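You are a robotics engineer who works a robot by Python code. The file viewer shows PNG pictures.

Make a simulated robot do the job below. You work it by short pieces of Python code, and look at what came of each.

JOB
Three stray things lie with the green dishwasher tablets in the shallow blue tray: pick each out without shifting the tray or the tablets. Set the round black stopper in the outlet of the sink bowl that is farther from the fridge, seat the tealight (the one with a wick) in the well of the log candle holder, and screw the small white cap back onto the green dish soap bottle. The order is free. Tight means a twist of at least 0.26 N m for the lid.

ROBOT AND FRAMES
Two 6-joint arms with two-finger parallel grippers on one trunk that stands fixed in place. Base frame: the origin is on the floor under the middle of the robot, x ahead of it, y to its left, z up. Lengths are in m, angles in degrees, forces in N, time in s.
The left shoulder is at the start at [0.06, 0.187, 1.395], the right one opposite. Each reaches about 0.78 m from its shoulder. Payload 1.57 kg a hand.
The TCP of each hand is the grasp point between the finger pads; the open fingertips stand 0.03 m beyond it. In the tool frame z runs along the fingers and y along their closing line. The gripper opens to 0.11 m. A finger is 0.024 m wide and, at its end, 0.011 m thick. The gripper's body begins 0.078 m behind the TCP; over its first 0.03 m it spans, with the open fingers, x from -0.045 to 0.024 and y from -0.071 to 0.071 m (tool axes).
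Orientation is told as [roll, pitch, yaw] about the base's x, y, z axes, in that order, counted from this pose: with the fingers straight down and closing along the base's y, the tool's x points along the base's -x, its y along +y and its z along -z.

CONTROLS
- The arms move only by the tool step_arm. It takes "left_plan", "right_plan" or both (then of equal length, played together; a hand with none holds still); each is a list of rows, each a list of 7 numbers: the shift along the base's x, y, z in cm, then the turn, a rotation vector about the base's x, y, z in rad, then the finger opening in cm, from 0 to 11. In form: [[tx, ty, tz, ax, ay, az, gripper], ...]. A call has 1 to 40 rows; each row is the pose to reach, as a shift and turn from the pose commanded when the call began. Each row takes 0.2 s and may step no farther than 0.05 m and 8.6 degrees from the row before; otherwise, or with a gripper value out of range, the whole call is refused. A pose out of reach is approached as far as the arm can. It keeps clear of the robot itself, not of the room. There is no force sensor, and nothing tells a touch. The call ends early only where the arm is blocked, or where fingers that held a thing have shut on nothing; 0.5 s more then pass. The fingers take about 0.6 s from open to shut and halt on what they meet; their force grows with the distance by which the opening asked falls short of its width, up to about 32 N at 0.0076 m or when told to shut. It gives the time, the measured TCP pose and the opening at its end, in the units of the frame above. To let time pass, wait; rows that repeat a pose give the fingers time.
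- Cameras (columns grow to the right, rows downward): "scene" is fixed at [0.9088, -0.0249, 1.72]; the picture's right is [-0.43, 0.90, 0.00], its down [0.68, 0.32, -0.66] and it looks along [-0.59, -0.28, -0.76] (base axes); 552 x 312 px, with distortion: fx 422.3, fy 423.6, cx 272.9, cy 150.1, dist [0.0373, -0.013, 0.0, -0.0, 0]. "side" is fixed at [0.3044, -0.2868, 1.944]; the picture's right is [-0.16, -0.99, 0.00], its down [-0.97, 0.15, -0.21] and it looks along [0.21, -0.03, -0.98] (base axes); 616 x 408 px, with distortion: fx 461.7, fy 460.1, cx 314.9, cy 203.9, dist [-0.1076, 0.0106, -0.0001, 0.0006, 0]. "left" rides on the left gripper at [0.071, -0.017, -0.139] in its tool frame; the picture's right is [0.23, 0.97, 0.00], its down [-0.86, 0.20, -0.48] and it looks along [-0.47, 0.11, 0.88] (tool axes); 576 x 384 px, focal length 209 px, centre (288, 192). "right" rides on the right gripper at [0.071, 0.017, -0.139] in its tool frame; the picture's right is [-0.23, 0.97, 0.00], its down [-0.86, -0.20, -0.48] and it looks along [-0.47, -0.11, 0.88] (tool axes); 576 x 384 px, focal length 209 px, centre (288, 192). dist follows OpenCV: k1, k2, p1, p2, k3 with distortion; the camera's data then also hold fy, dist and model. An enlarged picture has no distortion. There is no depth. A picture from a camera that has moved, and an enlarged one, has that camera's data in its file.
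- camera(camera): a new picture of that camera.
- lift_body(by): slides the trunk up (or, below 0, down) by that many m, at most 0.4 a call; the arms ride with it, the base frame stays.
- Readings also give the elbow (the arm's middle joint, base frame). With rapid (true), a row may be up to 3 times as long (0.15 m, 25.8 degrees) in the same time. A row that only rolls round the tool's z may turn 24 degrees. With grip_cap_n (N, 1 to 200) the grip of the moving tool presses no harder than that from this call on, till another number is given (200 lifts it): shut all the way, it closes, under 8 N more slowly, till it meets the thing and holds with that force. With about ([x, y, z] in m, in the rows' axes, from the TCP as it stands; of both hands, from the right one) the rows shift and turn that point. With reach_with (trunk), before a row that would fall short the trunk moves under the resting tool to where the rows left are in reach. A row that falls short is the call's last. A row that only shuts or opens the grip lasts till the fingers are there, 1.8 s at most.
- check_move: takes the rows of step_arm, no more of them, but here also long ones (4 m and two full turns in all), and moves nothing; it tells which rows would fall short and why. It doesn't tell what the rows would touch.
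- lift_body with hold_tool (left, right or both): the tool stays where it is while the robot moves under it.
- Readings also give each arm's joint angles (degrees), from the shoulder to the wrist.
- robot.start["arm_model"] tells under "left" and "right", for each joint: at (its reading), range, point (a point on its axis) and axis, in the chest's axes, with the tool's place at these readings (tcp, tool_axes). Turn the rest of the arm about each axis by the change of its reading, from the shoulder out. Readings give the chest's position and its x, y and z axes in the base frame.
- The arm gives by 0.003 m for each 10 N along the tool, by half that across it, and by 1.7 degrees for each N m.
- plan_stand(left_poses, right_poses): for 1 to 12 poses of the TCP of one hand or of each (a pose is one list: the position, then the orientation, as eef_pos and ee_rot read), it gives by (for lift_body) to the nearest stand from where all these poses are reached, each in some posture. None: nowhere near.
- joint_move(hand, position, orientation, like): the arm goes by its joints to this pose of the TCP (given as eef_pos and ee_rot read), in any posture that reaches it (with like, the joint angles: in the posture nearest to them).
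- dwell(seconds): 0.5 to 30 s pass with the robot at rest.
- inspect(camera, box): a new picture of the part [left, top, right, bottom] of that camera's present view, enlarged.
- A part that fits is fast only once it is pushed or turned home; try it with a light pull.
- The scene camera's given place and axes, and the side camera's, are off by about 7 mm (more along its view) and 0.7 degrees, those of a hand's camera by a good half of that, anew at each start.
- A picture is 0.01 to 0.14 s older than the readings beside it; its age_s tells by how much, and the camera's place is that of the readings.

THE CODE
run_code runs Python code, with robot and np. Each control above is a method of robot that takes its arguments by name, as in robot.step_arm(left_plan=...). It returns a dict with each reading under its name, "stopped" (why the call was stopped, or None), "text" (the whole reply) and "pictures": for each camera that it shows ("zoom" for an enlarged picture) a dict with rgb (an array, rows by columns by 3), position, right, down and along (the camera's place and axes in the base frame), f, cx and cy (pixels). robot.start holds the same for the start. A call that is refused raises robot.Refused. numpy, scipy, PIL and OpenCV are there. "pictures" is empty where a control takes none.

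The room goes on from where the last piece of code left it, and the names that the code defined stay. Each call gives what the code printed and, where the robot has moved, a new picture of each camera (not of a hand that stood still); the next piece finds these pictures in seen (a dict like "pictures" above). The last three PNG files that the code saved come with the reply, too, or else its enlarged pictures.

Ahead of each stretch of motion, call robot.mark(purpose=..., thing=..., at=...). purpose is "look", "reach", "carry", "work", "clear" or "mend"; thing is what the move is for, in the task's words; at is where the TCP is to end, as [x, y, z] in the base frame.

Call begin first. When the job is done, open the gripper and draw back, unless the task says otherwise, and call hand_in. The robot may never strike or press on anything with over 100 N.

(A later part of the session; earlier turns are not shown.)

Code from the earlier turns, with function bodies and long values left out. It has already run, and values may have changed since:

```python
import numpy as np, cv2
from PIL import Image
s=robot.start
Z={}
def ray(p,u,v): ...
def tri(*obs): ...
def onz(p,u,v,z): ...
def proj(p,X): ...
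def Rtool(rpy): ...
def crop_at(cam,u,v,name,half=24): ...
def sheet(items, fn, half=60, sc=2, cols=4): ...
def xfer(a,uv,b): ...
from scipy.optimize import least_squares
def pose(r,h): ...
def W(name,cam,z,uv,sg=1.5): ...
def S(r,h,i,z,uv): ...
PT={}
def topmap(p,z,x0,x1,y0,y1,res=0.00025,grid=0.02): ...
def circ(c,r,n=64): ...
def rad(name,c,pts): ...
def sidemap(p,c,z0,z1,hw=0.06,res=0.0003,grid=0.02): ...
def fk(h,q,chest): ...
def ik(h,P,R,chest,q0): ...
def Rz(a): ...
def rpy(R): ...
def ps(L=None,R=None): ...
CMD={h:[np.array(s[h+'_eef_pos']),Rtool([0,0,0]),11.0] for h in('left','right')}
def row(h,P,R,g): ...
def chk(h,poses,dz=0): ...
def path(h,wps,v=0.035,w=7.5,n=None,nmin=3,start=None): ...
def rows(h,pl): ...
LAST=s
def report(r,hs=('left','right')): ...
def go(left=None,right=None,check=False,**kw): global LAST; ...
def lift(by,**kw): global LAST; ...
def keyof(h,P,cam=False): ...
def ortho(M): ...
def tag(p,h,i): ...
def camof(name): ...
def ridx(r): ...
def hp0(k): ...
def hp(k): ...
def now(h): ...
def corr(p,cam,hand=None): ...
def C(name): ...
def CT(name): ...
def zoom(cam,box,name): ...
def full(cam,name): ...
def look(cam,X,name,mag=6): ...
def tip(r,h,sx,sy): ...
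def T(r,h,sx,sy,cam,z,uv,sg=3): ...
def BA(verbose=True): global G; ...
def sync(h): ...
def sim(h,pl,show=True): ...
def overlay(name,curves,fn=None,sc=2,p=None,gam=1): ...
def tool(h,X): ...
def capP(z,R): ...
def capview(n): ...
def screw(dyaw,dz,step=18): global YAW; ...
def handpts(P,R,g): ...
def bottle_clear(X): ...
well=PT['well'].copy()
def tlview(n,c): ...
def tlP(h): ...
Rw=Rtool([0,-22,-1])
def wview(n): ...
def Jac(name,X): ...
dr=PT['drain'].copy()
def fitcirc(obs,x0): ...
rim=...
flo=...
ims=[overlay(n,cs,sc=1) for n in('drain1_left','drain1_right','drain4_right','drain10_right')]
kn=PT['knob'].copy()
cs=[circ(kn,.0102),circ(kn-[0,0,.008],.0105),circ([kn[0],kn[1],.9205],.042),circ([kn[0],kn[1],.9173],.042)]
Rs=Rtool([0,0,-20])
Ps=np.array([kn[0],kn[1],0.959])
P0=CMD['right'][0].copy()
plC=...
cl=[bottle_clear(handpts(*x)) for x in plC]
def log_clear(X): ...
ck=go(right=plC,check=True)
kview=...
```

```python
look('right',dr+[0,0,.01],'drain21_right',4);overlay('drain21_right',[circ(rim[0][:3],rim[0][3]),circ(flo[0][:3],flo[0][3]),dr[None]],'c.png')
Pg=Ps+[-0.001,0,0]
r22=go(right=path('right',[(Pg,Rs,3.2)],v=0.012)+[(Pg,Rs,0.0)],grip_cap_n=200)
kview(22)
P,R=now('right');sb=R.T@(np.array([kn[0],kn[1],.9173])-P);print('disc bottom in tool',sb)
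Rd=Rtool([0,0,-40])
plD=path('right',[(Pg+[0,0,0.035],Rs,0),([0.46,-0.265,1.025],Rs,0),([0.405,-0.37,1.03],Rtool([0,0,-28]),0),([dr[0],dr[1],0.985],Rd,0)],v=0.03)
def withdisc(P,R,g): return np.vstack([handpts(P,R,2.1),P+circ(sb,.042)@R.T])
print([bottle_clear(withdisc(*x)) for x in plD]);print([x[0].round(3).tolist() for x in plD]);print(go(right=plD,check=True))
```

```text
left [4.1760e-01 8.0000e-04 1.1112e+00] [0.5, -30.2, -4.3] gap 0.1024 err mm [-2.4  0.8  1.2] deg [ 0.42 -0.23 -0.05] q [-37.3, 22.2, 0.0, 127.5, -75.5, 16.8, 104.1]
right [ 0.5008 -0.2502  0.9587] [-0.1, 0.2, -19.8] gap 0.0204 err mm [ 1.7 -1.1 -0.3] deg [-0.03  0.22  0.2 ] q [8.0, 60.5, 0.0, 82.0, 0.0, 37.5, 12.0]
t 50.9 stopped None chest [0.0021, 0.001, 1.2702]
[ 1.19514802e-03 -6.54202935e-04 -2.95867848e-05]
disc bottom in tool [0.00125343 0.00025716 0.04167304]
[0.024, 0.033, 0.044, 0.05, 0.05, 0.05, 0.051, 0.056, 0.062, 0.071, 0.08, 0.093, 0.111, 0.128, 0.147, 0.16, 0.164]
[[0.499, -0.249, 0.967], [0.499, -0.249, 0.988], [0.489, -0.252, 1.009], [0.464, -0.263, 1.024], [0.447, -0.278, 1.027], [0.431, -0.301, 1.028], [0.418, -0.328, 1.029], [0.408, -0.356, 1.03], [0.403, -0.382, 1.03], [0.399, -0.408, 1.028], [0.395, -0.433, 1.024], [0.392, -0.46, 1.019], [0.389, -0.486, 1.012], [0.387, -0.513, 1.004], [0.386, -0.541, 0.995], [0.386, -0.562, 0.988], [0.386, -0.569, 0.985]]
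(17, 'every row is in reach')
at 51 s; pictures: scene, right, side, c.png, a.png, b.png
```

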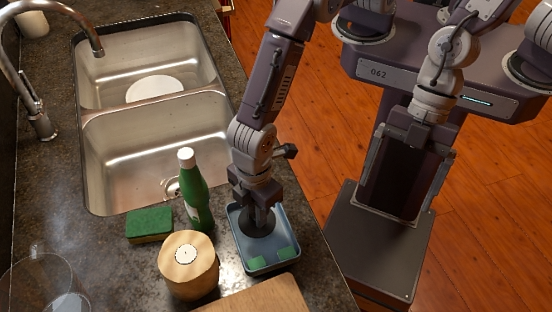

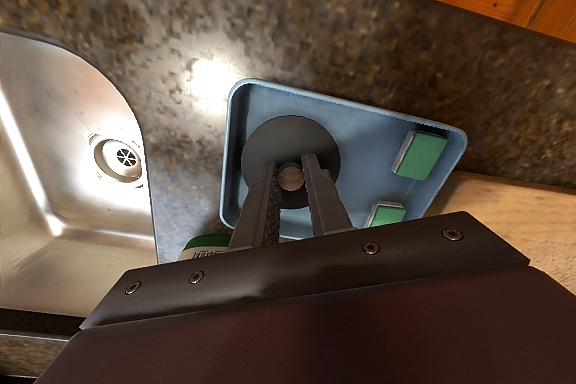

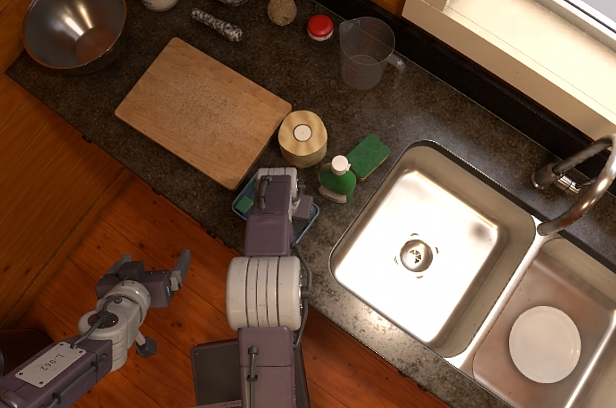

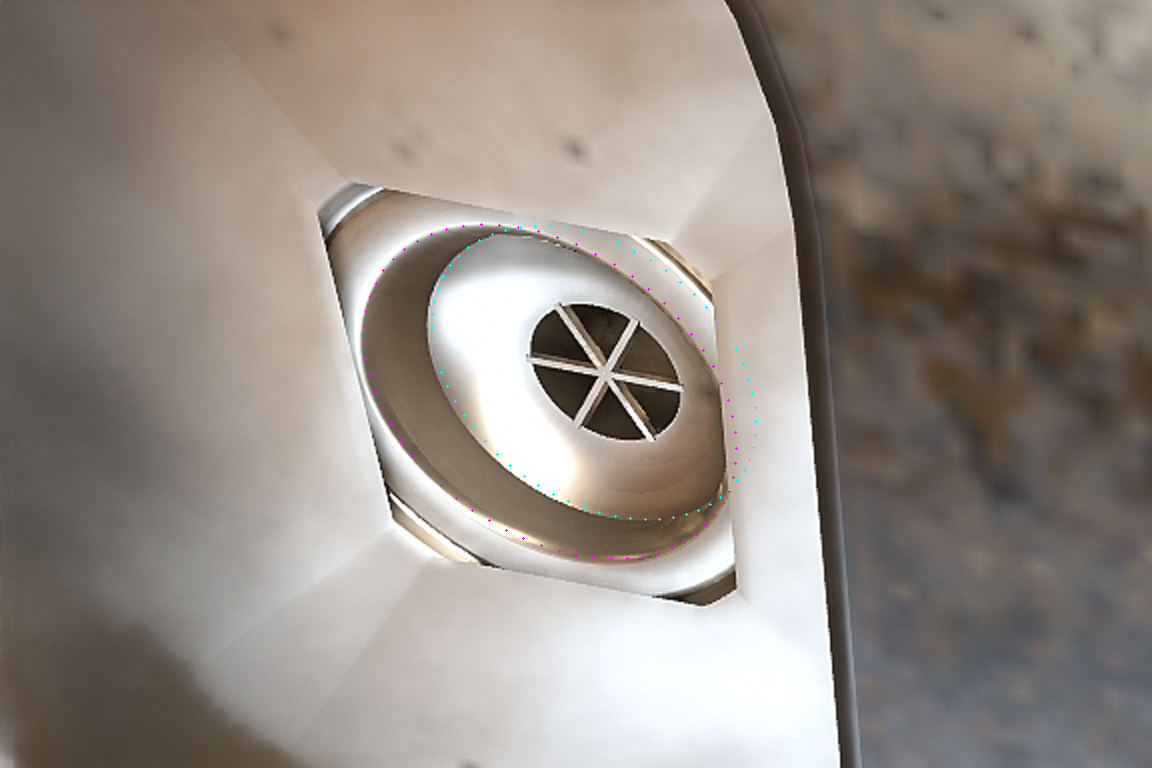

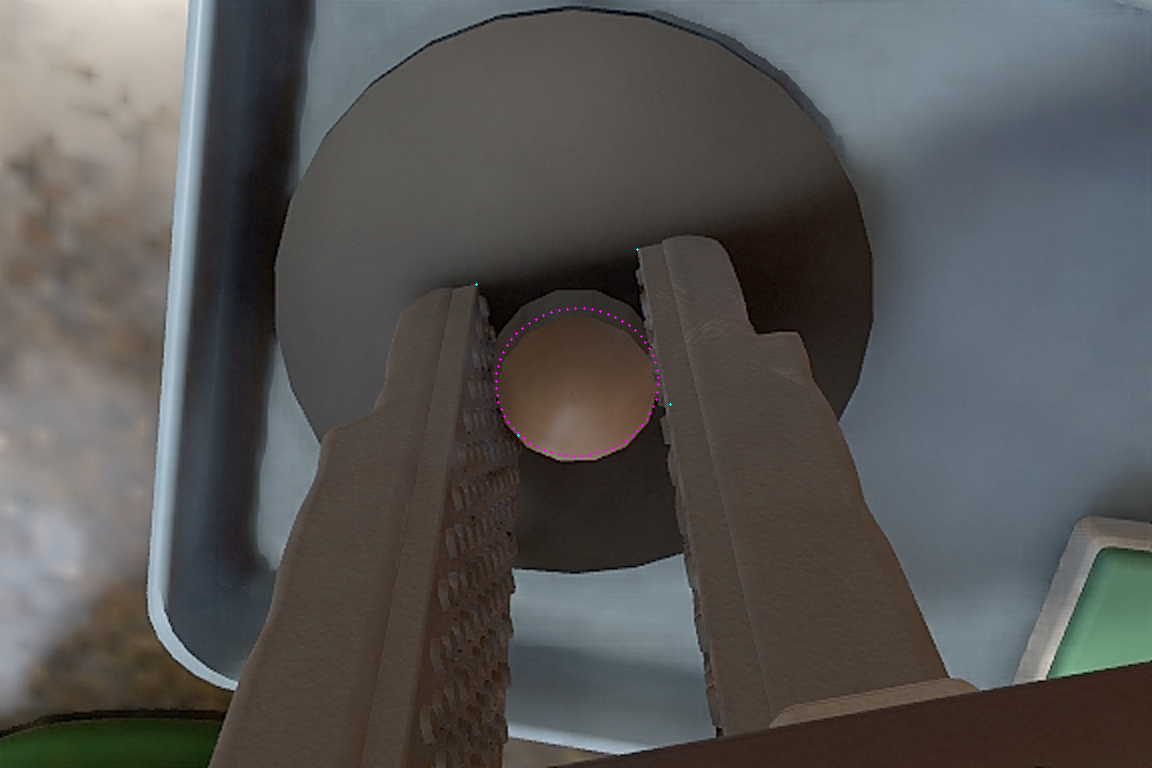

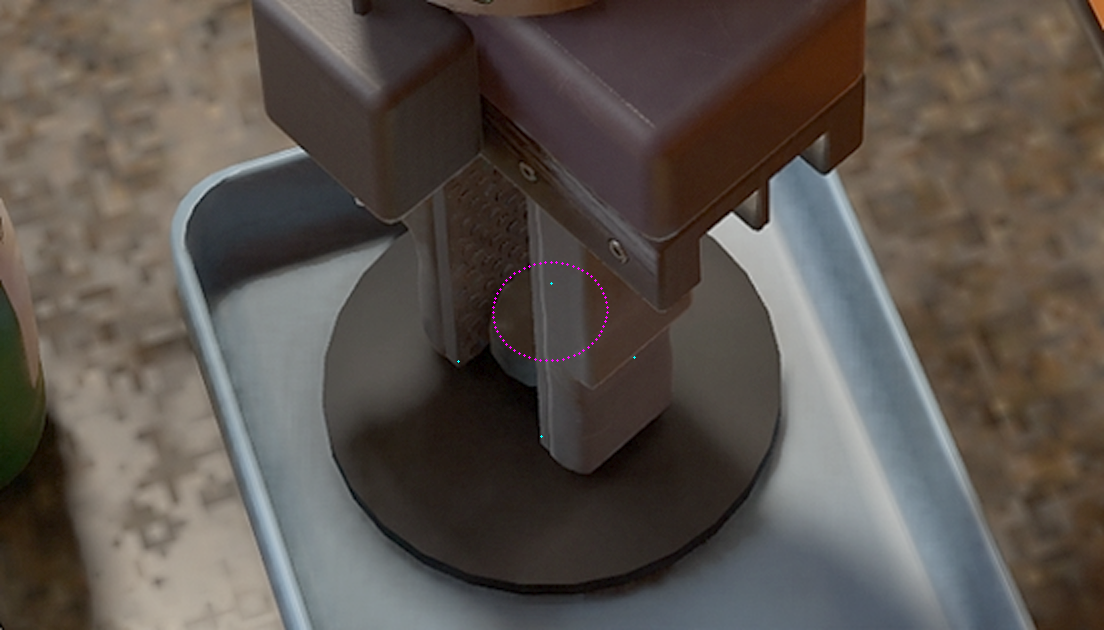

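```python
dc=np.array([0.3857,-0.5692])
plD=path('right',[(Pg+[0,0,0.045],Rs,0),([0.46,-0.265,1.028],Rs,0),([0.405,-0.37,1.028],Rtool([0,0,-28]),0),([dc[0],dc[1],0.985],Rd,0)],v=0.03)
robot.mark(purpose='carry',thing='round black stopper',at=[float(dc[0]),float(dc[1]),0.725])
r23=go(right=plD)
look('right',dr+[0,0,.02],'d23_right',3);overlay('d23_right',[circ(rim[0][:3],rim[0][3]),tool('right',circ(sb,.042))],'a.png')
zoom('side',[228,165,326,255],'tray23_side')
Image.fromarray(np.hstack([Z['side_tray']['rgb'],Z['tray23_side']['rgb']])).save('b.png')
X=handpts(*now('left'),10.2);print('left hand to counter edge',((0.577-(X[:,0]-X[:,1]))/1.414).min(),X[:,2].min()-0.15)
print(chk('right',[([dc[0],dc[1],0.80],Rd),([dc[0],dc[1],0.715],Rd)],0.15))
```

```text
left [4.1770e-01 4.0000e-04 1.1113e+00] [0.4, -30.2, -4.4] gap 0.1024 err mm [-2.3  0.4  1.3] deg [ 0.33 -0.22 -0.2 ] q [-37.1, 22.1, 0.0, 127.5, -75.7, 16.6, 104.2]
right [ 0.3869 -0.5696  0.983 ] [-0.1, 0.2, -40.1] gap 0.0204 err mm [ 1.2 -0.4 -2. ] deg [ 0.05  0.22 -0.1 ] q [49.4, 68.0, 0.0, 57.4, -0.1, 54.6, -9.3]
t 54.9 stopped None chest [0.002, -0.0022, 1.2694]
left hand to counter edge 0.053224747877480515 0.9289620573384368
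every row is in reach
at 55 s; pictures: scene, right, side, a.png, b.png
```

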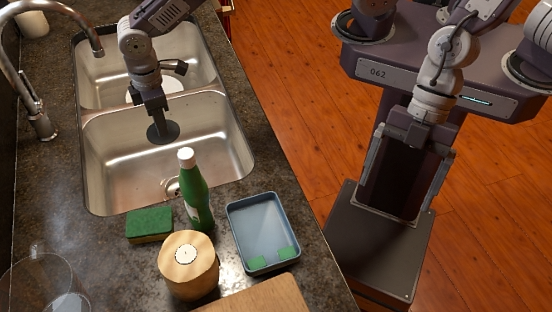

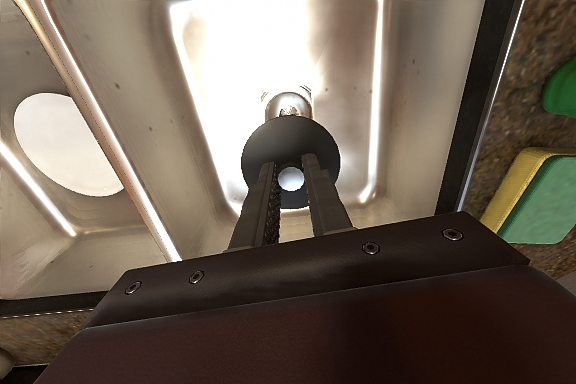

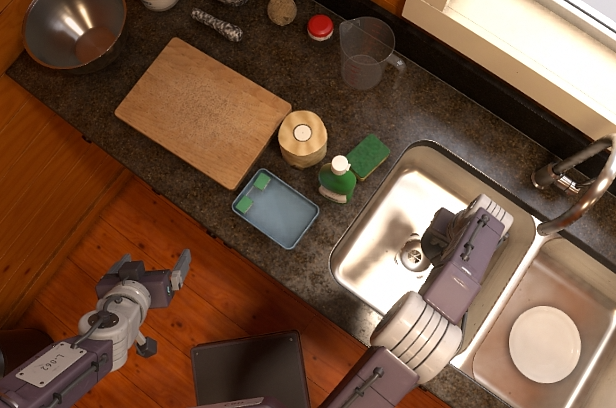

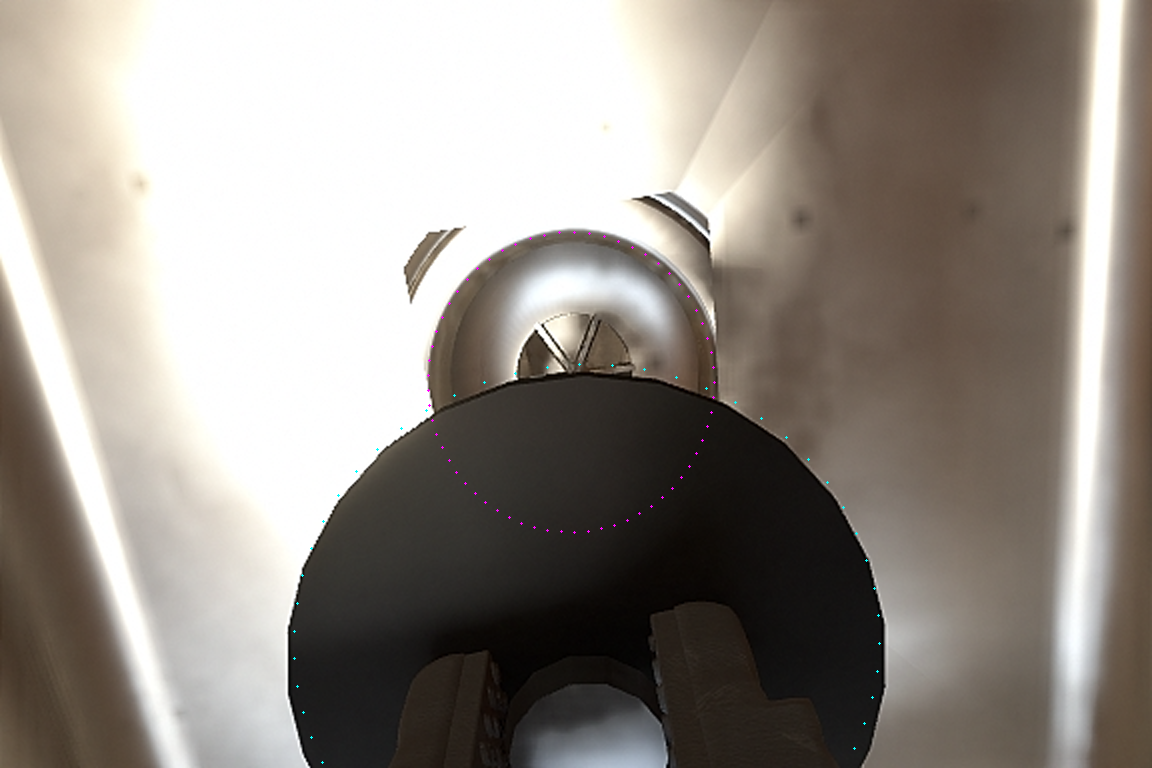

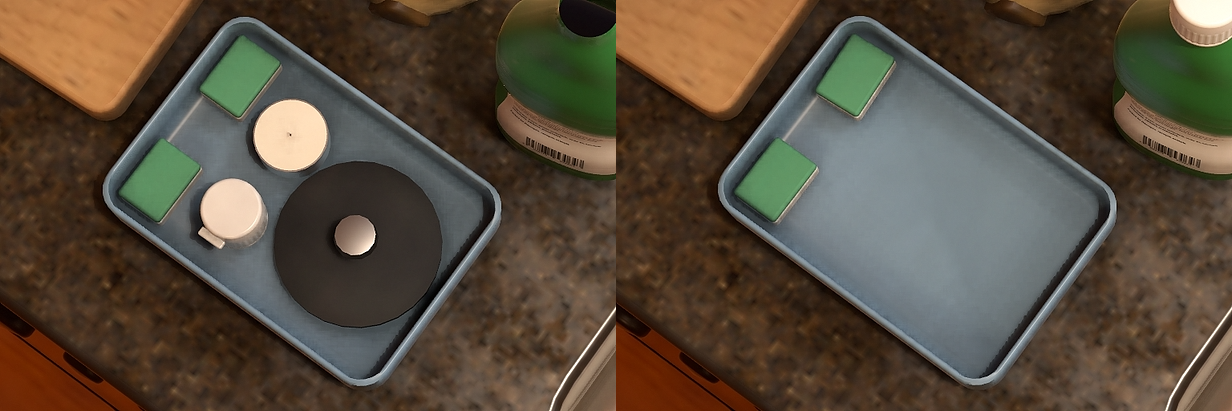

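```python
sc_=corr(s['pictures']['scene'],'scene')
cc=[onz(sc_,356,78,1.08),onz(sc_,341,58,1.08),onz(sc_,333,28,1.17)];dd=[(0.577-(c[0]-c[1]))/1.414 for c in cc];print(np.round(cc,3),dd)
print('hole corner',tri((C('d23_right'),355,106.5),(C('drain21_right'),356.5,147)))
sb=np.array([0.0005,0.0002,0.0417])
def stP(z): return np.array([dc[0],dc[1],z])-Rd@sb
if min(dd)>0.05:
    lift(-0.15)
    r24=go(right=path('right',[(stP(0.725),Rd,0)],v=0.022))
    def dview(n):
        full('right','full_right')
        cs=[circ(rim[0][:3],rim[0][3]),tool('right',circ(sb-[0,0,.0047],.0425)),circ([dc[0],dc[1],.697],.056)]
        for cam,fn,mg in(('right','a.png',2.4),('scene','b.png',6),('side','c.png',6)):
            look(cam,dr+[0,0,.025],f'd{n}_{cam}',mg);overlay(f'd{n}_{cam}',cs,fn)
        print('disc bottom',(tool('right',sb)-[dc[0],dc[1],0]).round(4))
    dview(24)
```

```text
[[ 0.142 -0.165  1.08 ]
 [ 0.087 -0.222  1.08 ]
 [ 0.107 -0.246  1.17 ]] [np.float64(0.1906267102288906), np.float64(0.189942395269602), np.float64(0.15843603306011494)]
hole corner (array([ 0.3892, -0.5066,  0.7054]), [0.0017, 0.0017])
left [ 4.190e-01 -6.000e-04  9.625e-01] [0.4, -30.2, -4.4] gap 0.1024 err mm [-1.  -0.6  2.5] deg [ 0.33 -0.22 -0.2 ] q [-37.0, 22.0, 0.0, 127.4, -74.9, 16.7, 103.4]
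right [ 0.3873 -0.5701  0.8335] [-0.1, 0.1, -40.1] gap 0.0204 err mm [ 1.6 -0.9 -1.5] deg [-0.01  0.14 -0.1 ] q [49.4, 67.9, 0.0, 57.4, -0.1, 54.6, -9.3]
t 57.2 stopped None chest [0.0014, -0.0026, 1.1199]
left [ 4.192e-01 -8.000e-04  9.622e-01] [0.4, -30.2, -4.4] gap 0.1024 err mm [-0.8 -0.8  2.2] deg [ 0.33 -0.22 -0.2 ] q [-37.0, 22.0, 0.0, 127.4, -75.1, 16.7, 103.5]
right [ 0.3876 -0.57    0.7664] [-0.1, 0.0, -40.1] gap 0.0204 err mm [ 1.6 -0.3 -0.3] deg [-0.08  0.06 -0.1 ] q [49.4, 78.4, 0.0, 51.0, -0.2, 50.5, -9.2]
t 58.7 stopped None chest [0.0016, -0.0028, 1.1199]
disc bottom [ 1.500e-03 -1.000e-04  7.246e-01]
at 59 s; pictures: scene, right, left, side, a.png, b.png, c.png
```

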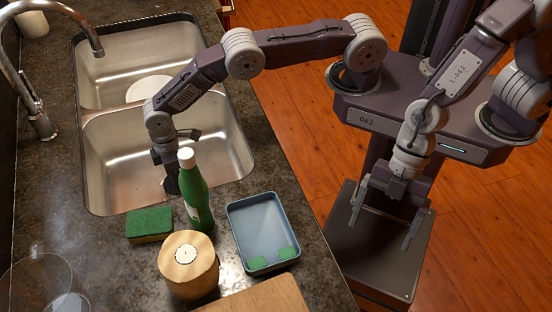

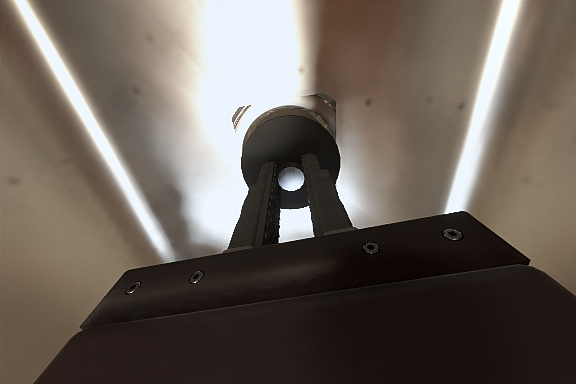

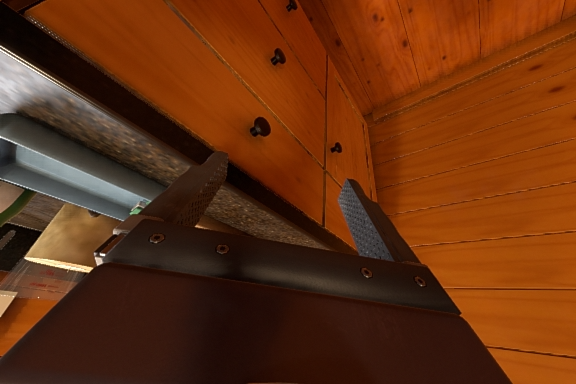

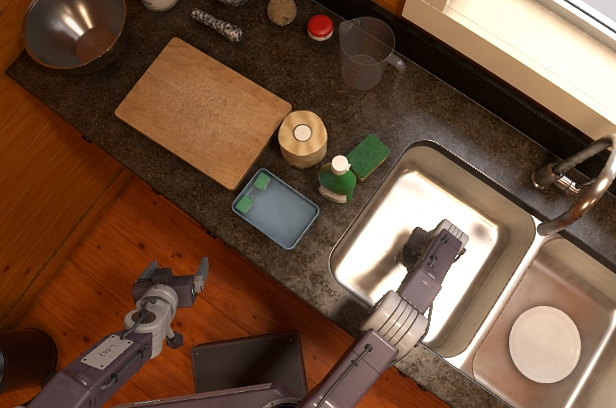

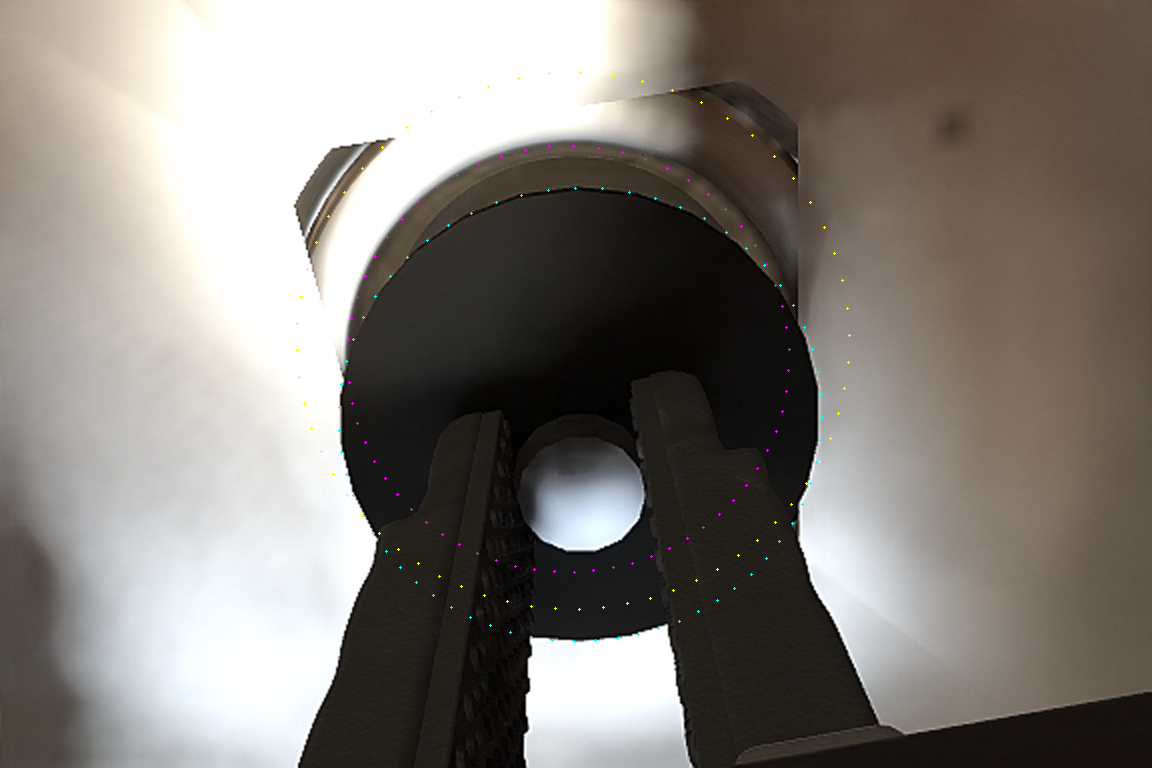

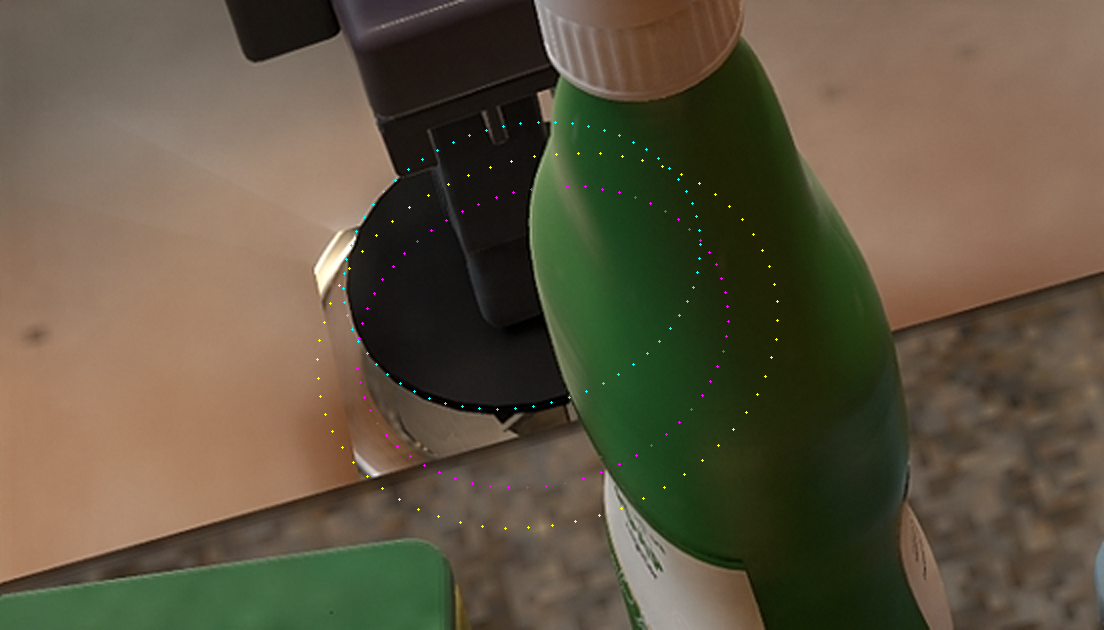

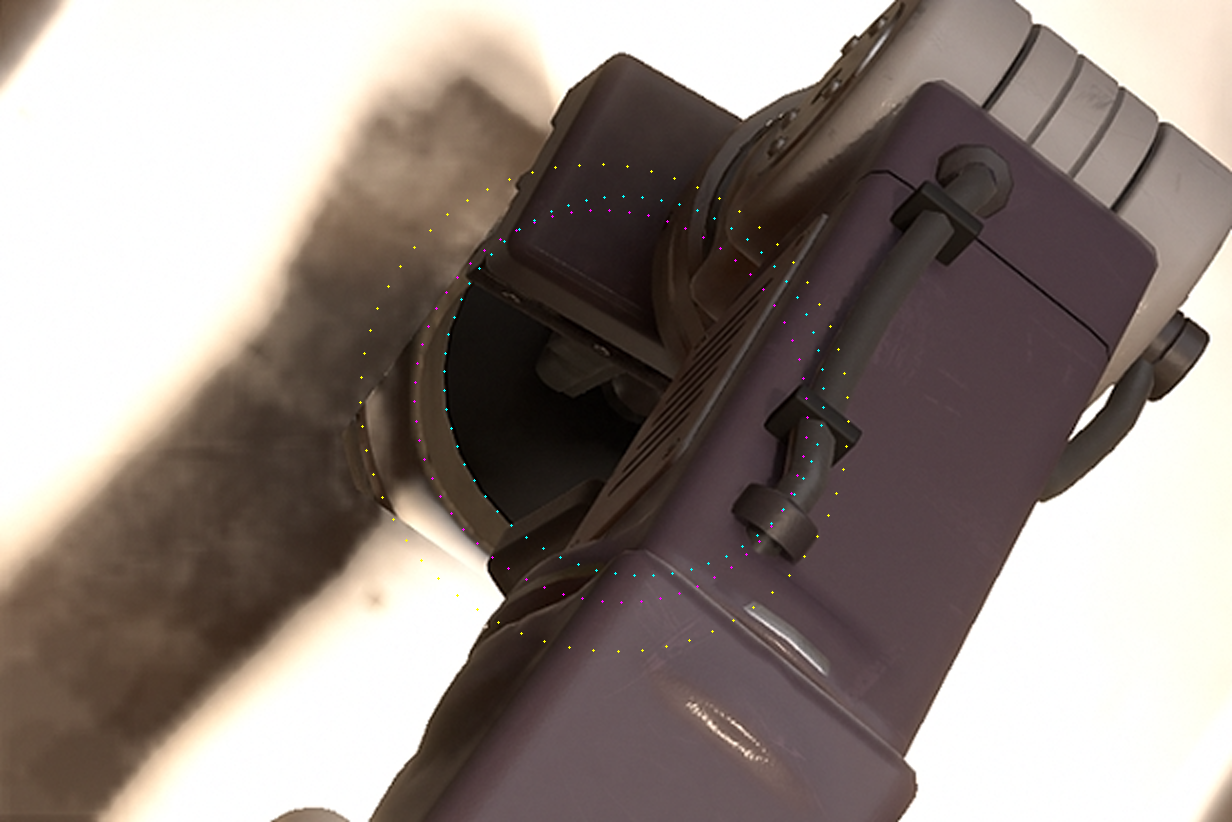

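```python
sv=[(183,219),(191,243),(304,323),(328,321),(409,188),(401,163),(298,93),(274,94)]
rv=[(398.5,63),(367.5,40.5),(165.5,74.5),(147,103)]
for z in (0.697,0.700,0.703):
    A=np.array([onz(C('side_drain'),u,v,z) for u,v in sv]);B=np.array([onz(C('d24_right'),u,v,z) for u,v in rv])
    print(z,A.mean(0).round(4),((B-A[:4])[:,:2]*1000).round(1).tolist())
cs=[np.array([onz(C('side_drain'),u,v,z) for u,v in sv]) for z in (0.697,0.700,0.703)]
overlay('drain21_right',cs,'a.png');overlay('drain1_left',cs,'b.png');
```

```text
0.697 [ 0.3871 -0.5712  0.697 ] [[0.4, 1.6], [-0.3, 2.1], [-1.2, -0.0], [-0.7, -0.2]]
0.7 [ 0.3869 -0.5706  0.7   ] [[-0.1, 0.9], [-0.6, 1.5], [-0.8, -0.0], [-0.3, 0.0]]
0.703 [ 0.3867 -0.5699  0.703 ] [[-0.6, 0.2], [-0.9, 0.8], [-0.5, -0.0], [0.0, 0.2]]
at 59 s; pictures: a.png, b.png
```

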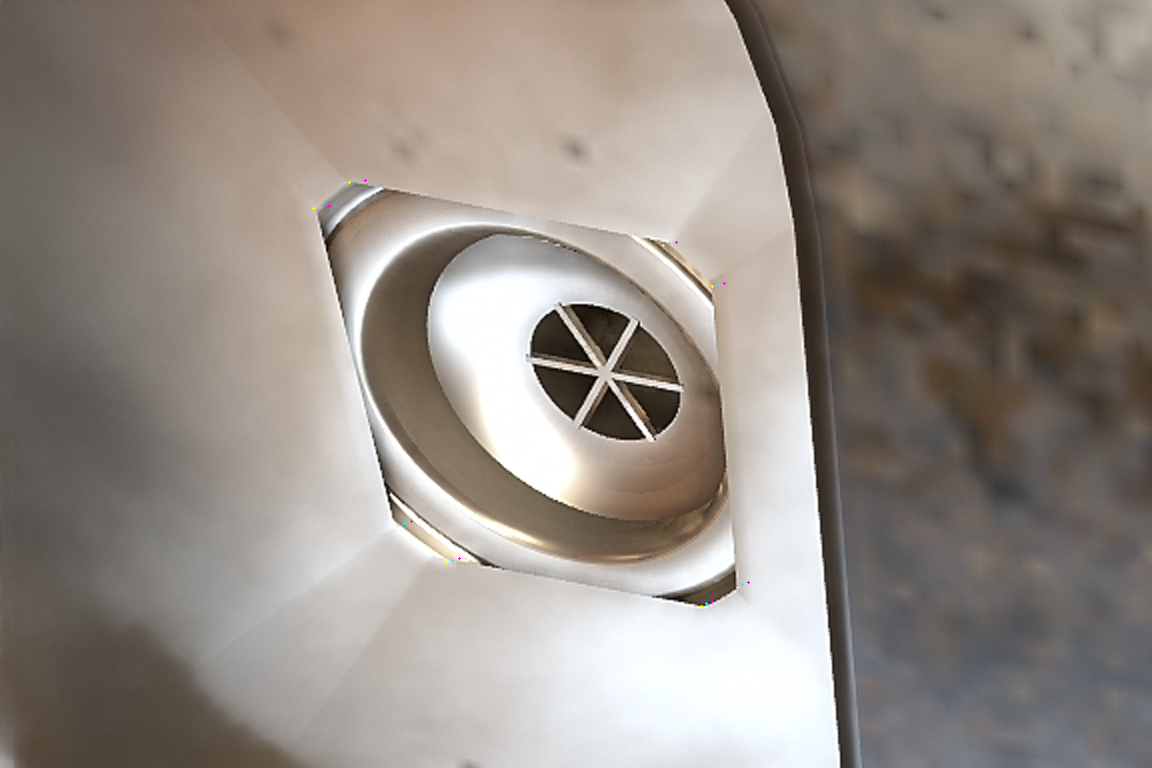

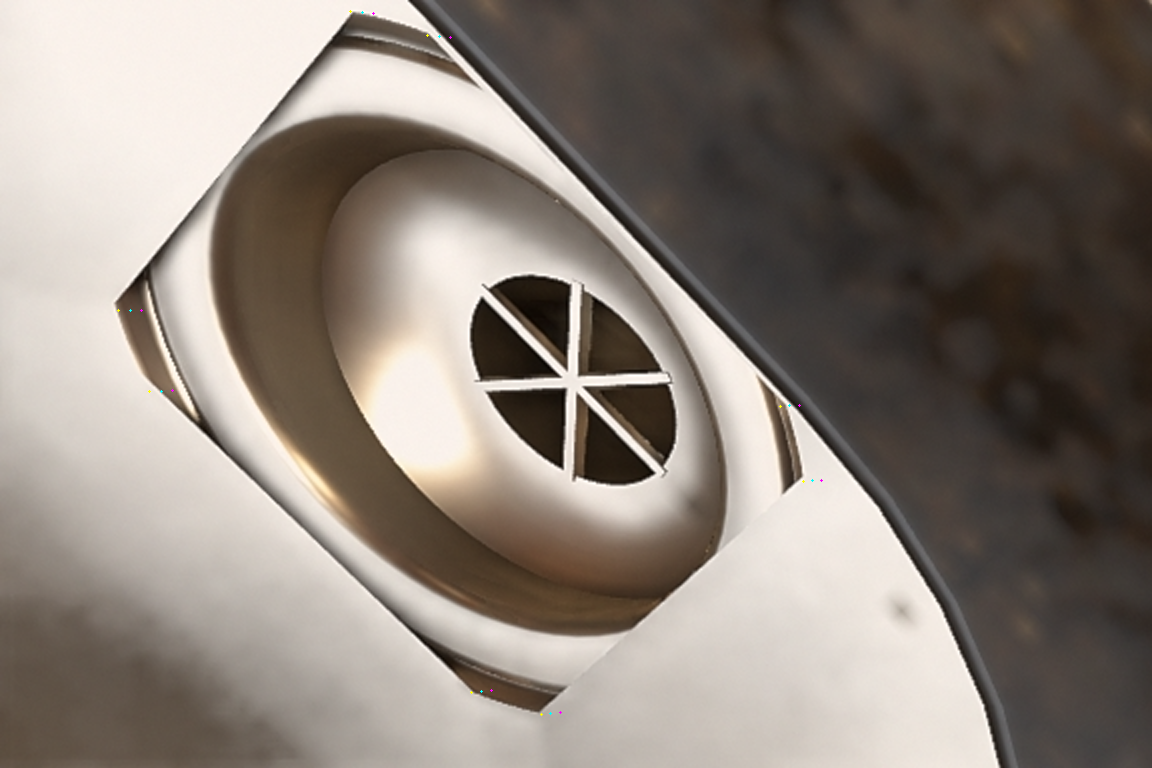

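```python
co=np.array([-0.0013,0,0])
for z in (0.699,0.691,0.684):
    r=go(right=path('right',[(stP(z)+co,Rd,0)],v=0.011,n=None if z>0.698 else 2))
    full('right','full_right');b=tool('right',sb);print('aim',z,'bottom',(b-[dc[0],dc[1],0]).round(4))
    if b[2]-z>0.002 or r['stopped']: break
dview(25)
```

```text
left [4.185e-01 5.000e-04 9.630e-01] [0.3, -30.4, -4.2] gap 0.1024 err mm [-1.5  0.5  3. ] deg [ 0.23 -0.42 -0.05] q [-37.1, 22.2, 0.0, 127.3, -75.1, 16.7, 103.6]
right [ 0.3854 -0.5693  0.7454] [0.0, 0.0, -40.1] gap 0.0204 err mm [0.7 0.4 4.7] deg [ 0.   0.  -0.1] q [49.5, 83.0, 0.0, 46.4, -0.1, 50.6, -9.4]
t 59.9 stopped None chest [-0.0004, 0.0006, 1.1199]
aim 0.699 bottom [-1.000e-04  3.000e-04  7.039e-01]
disc bottom [-1.000e-04  3.000e-04  7.039e-01]
at 60 s; pictures: scene, right, side, a.png, b.png, c.png
```

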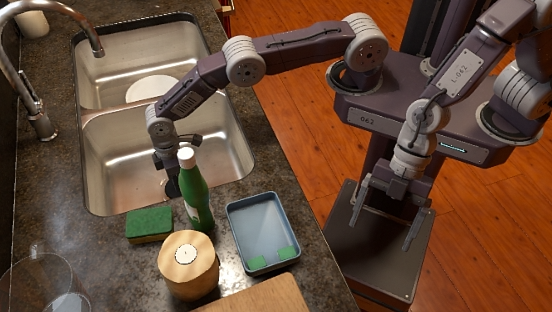

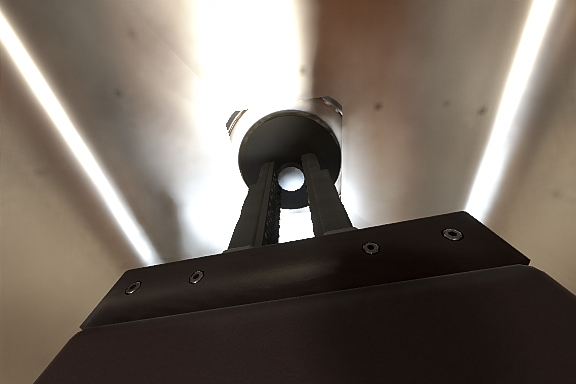

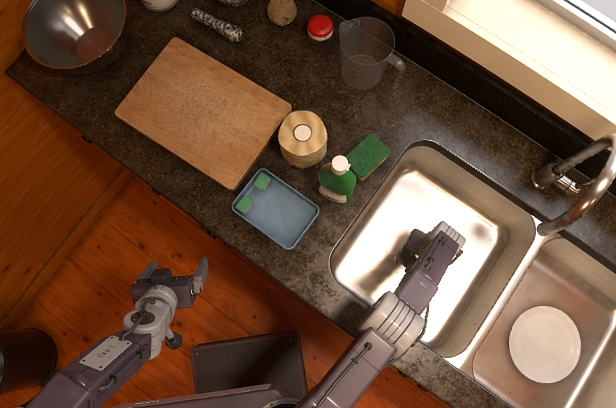

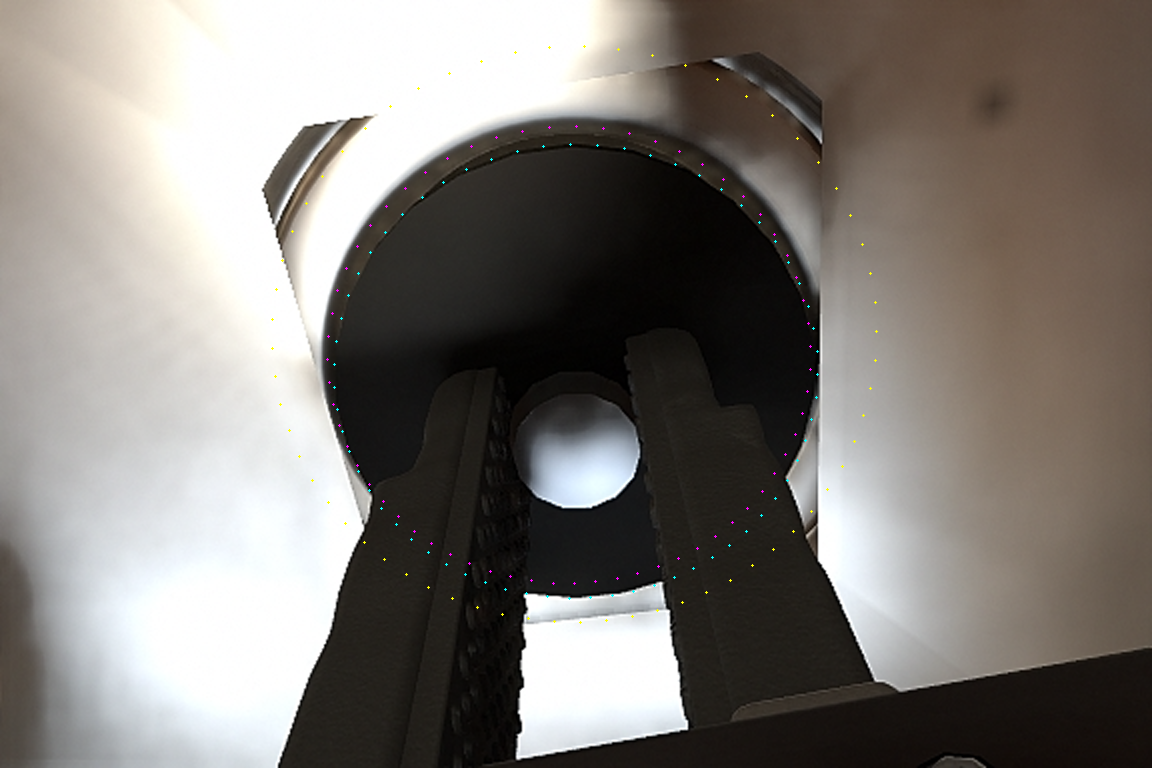

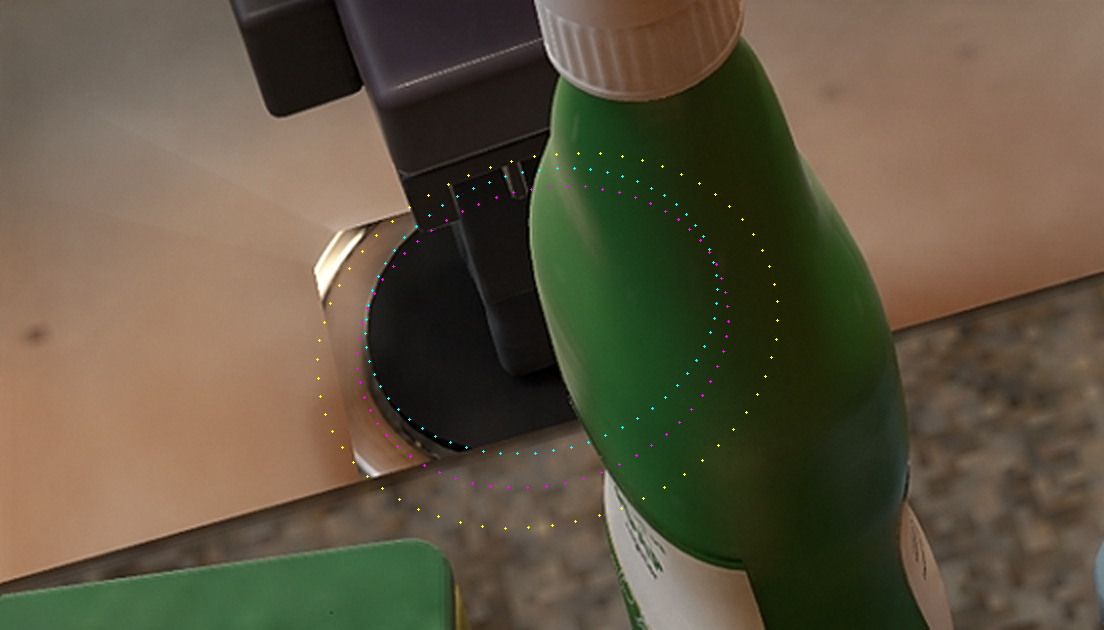

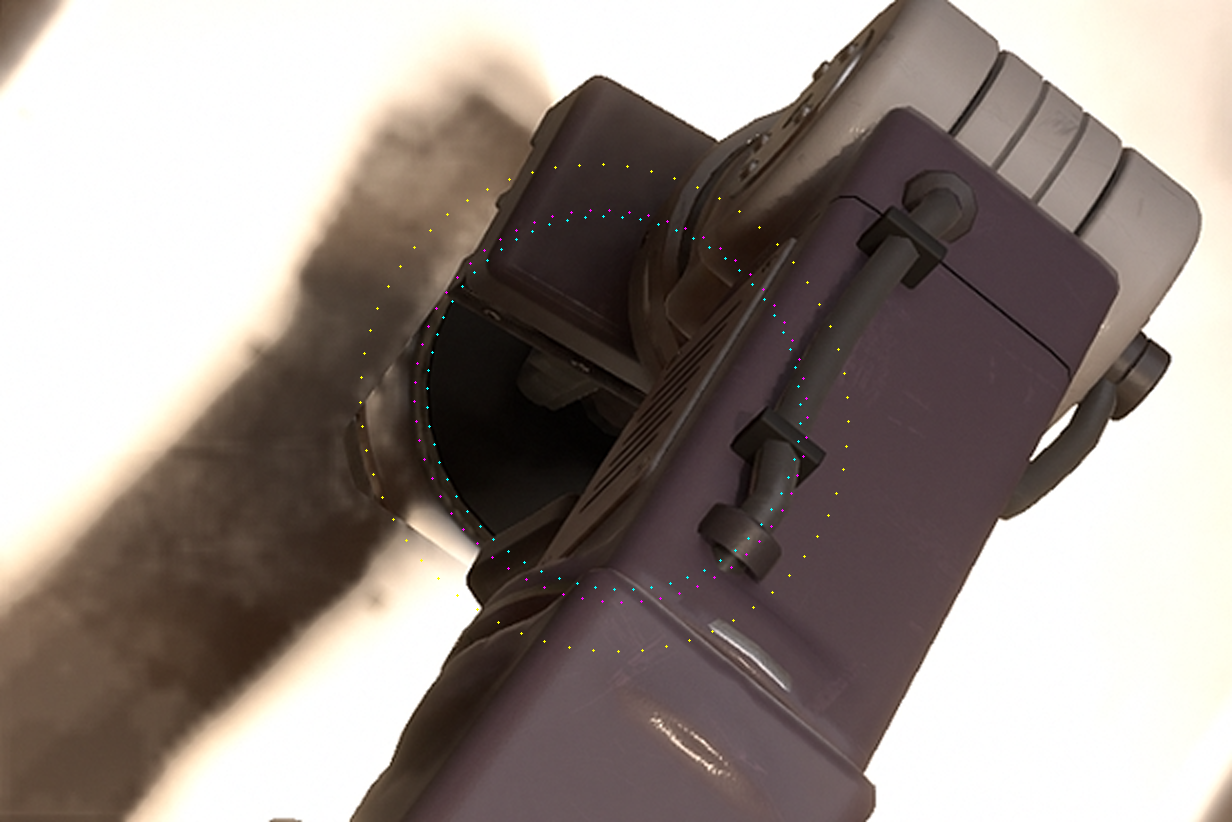

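```python
robot.mark(purpose='work',thing='round black stopper',at=[float(x) for x in stP(0.703)])
r26=go(right=path('right',[(stP(0.695)+co,Rd,0)],n=2))
dview(26)
```

```text
left [0.4165 0.0029 0.9629] [0.2, -30.4, -4.2] gap 0.1024 err mm [-3.5  2.9  2.9] deg [ 0.14 -0.41 -0.1 ] q [-37.2, 22.2, 0.0, 127.3, -75.0, 16.8, 103.6]
right [ 0.3853 -0.5694  0.7453] [0.0, -0.1, -40.1] gap 0.0204 err mm [0.6 0.3 8.6] deg [-0.06 -0.08 -0.1 ] q [49.5, 83.4, 0.0, 45.7, 0.0, 50.9, -9.5]
t 60.6 stopped None chest [-0.0011, 0.0012, 1.1204]
disc bottom [-1.000e-04  2.000e-04  7.038e-01]
at 61 s; pictures: scene, side, a.png, b.png, c.png
```

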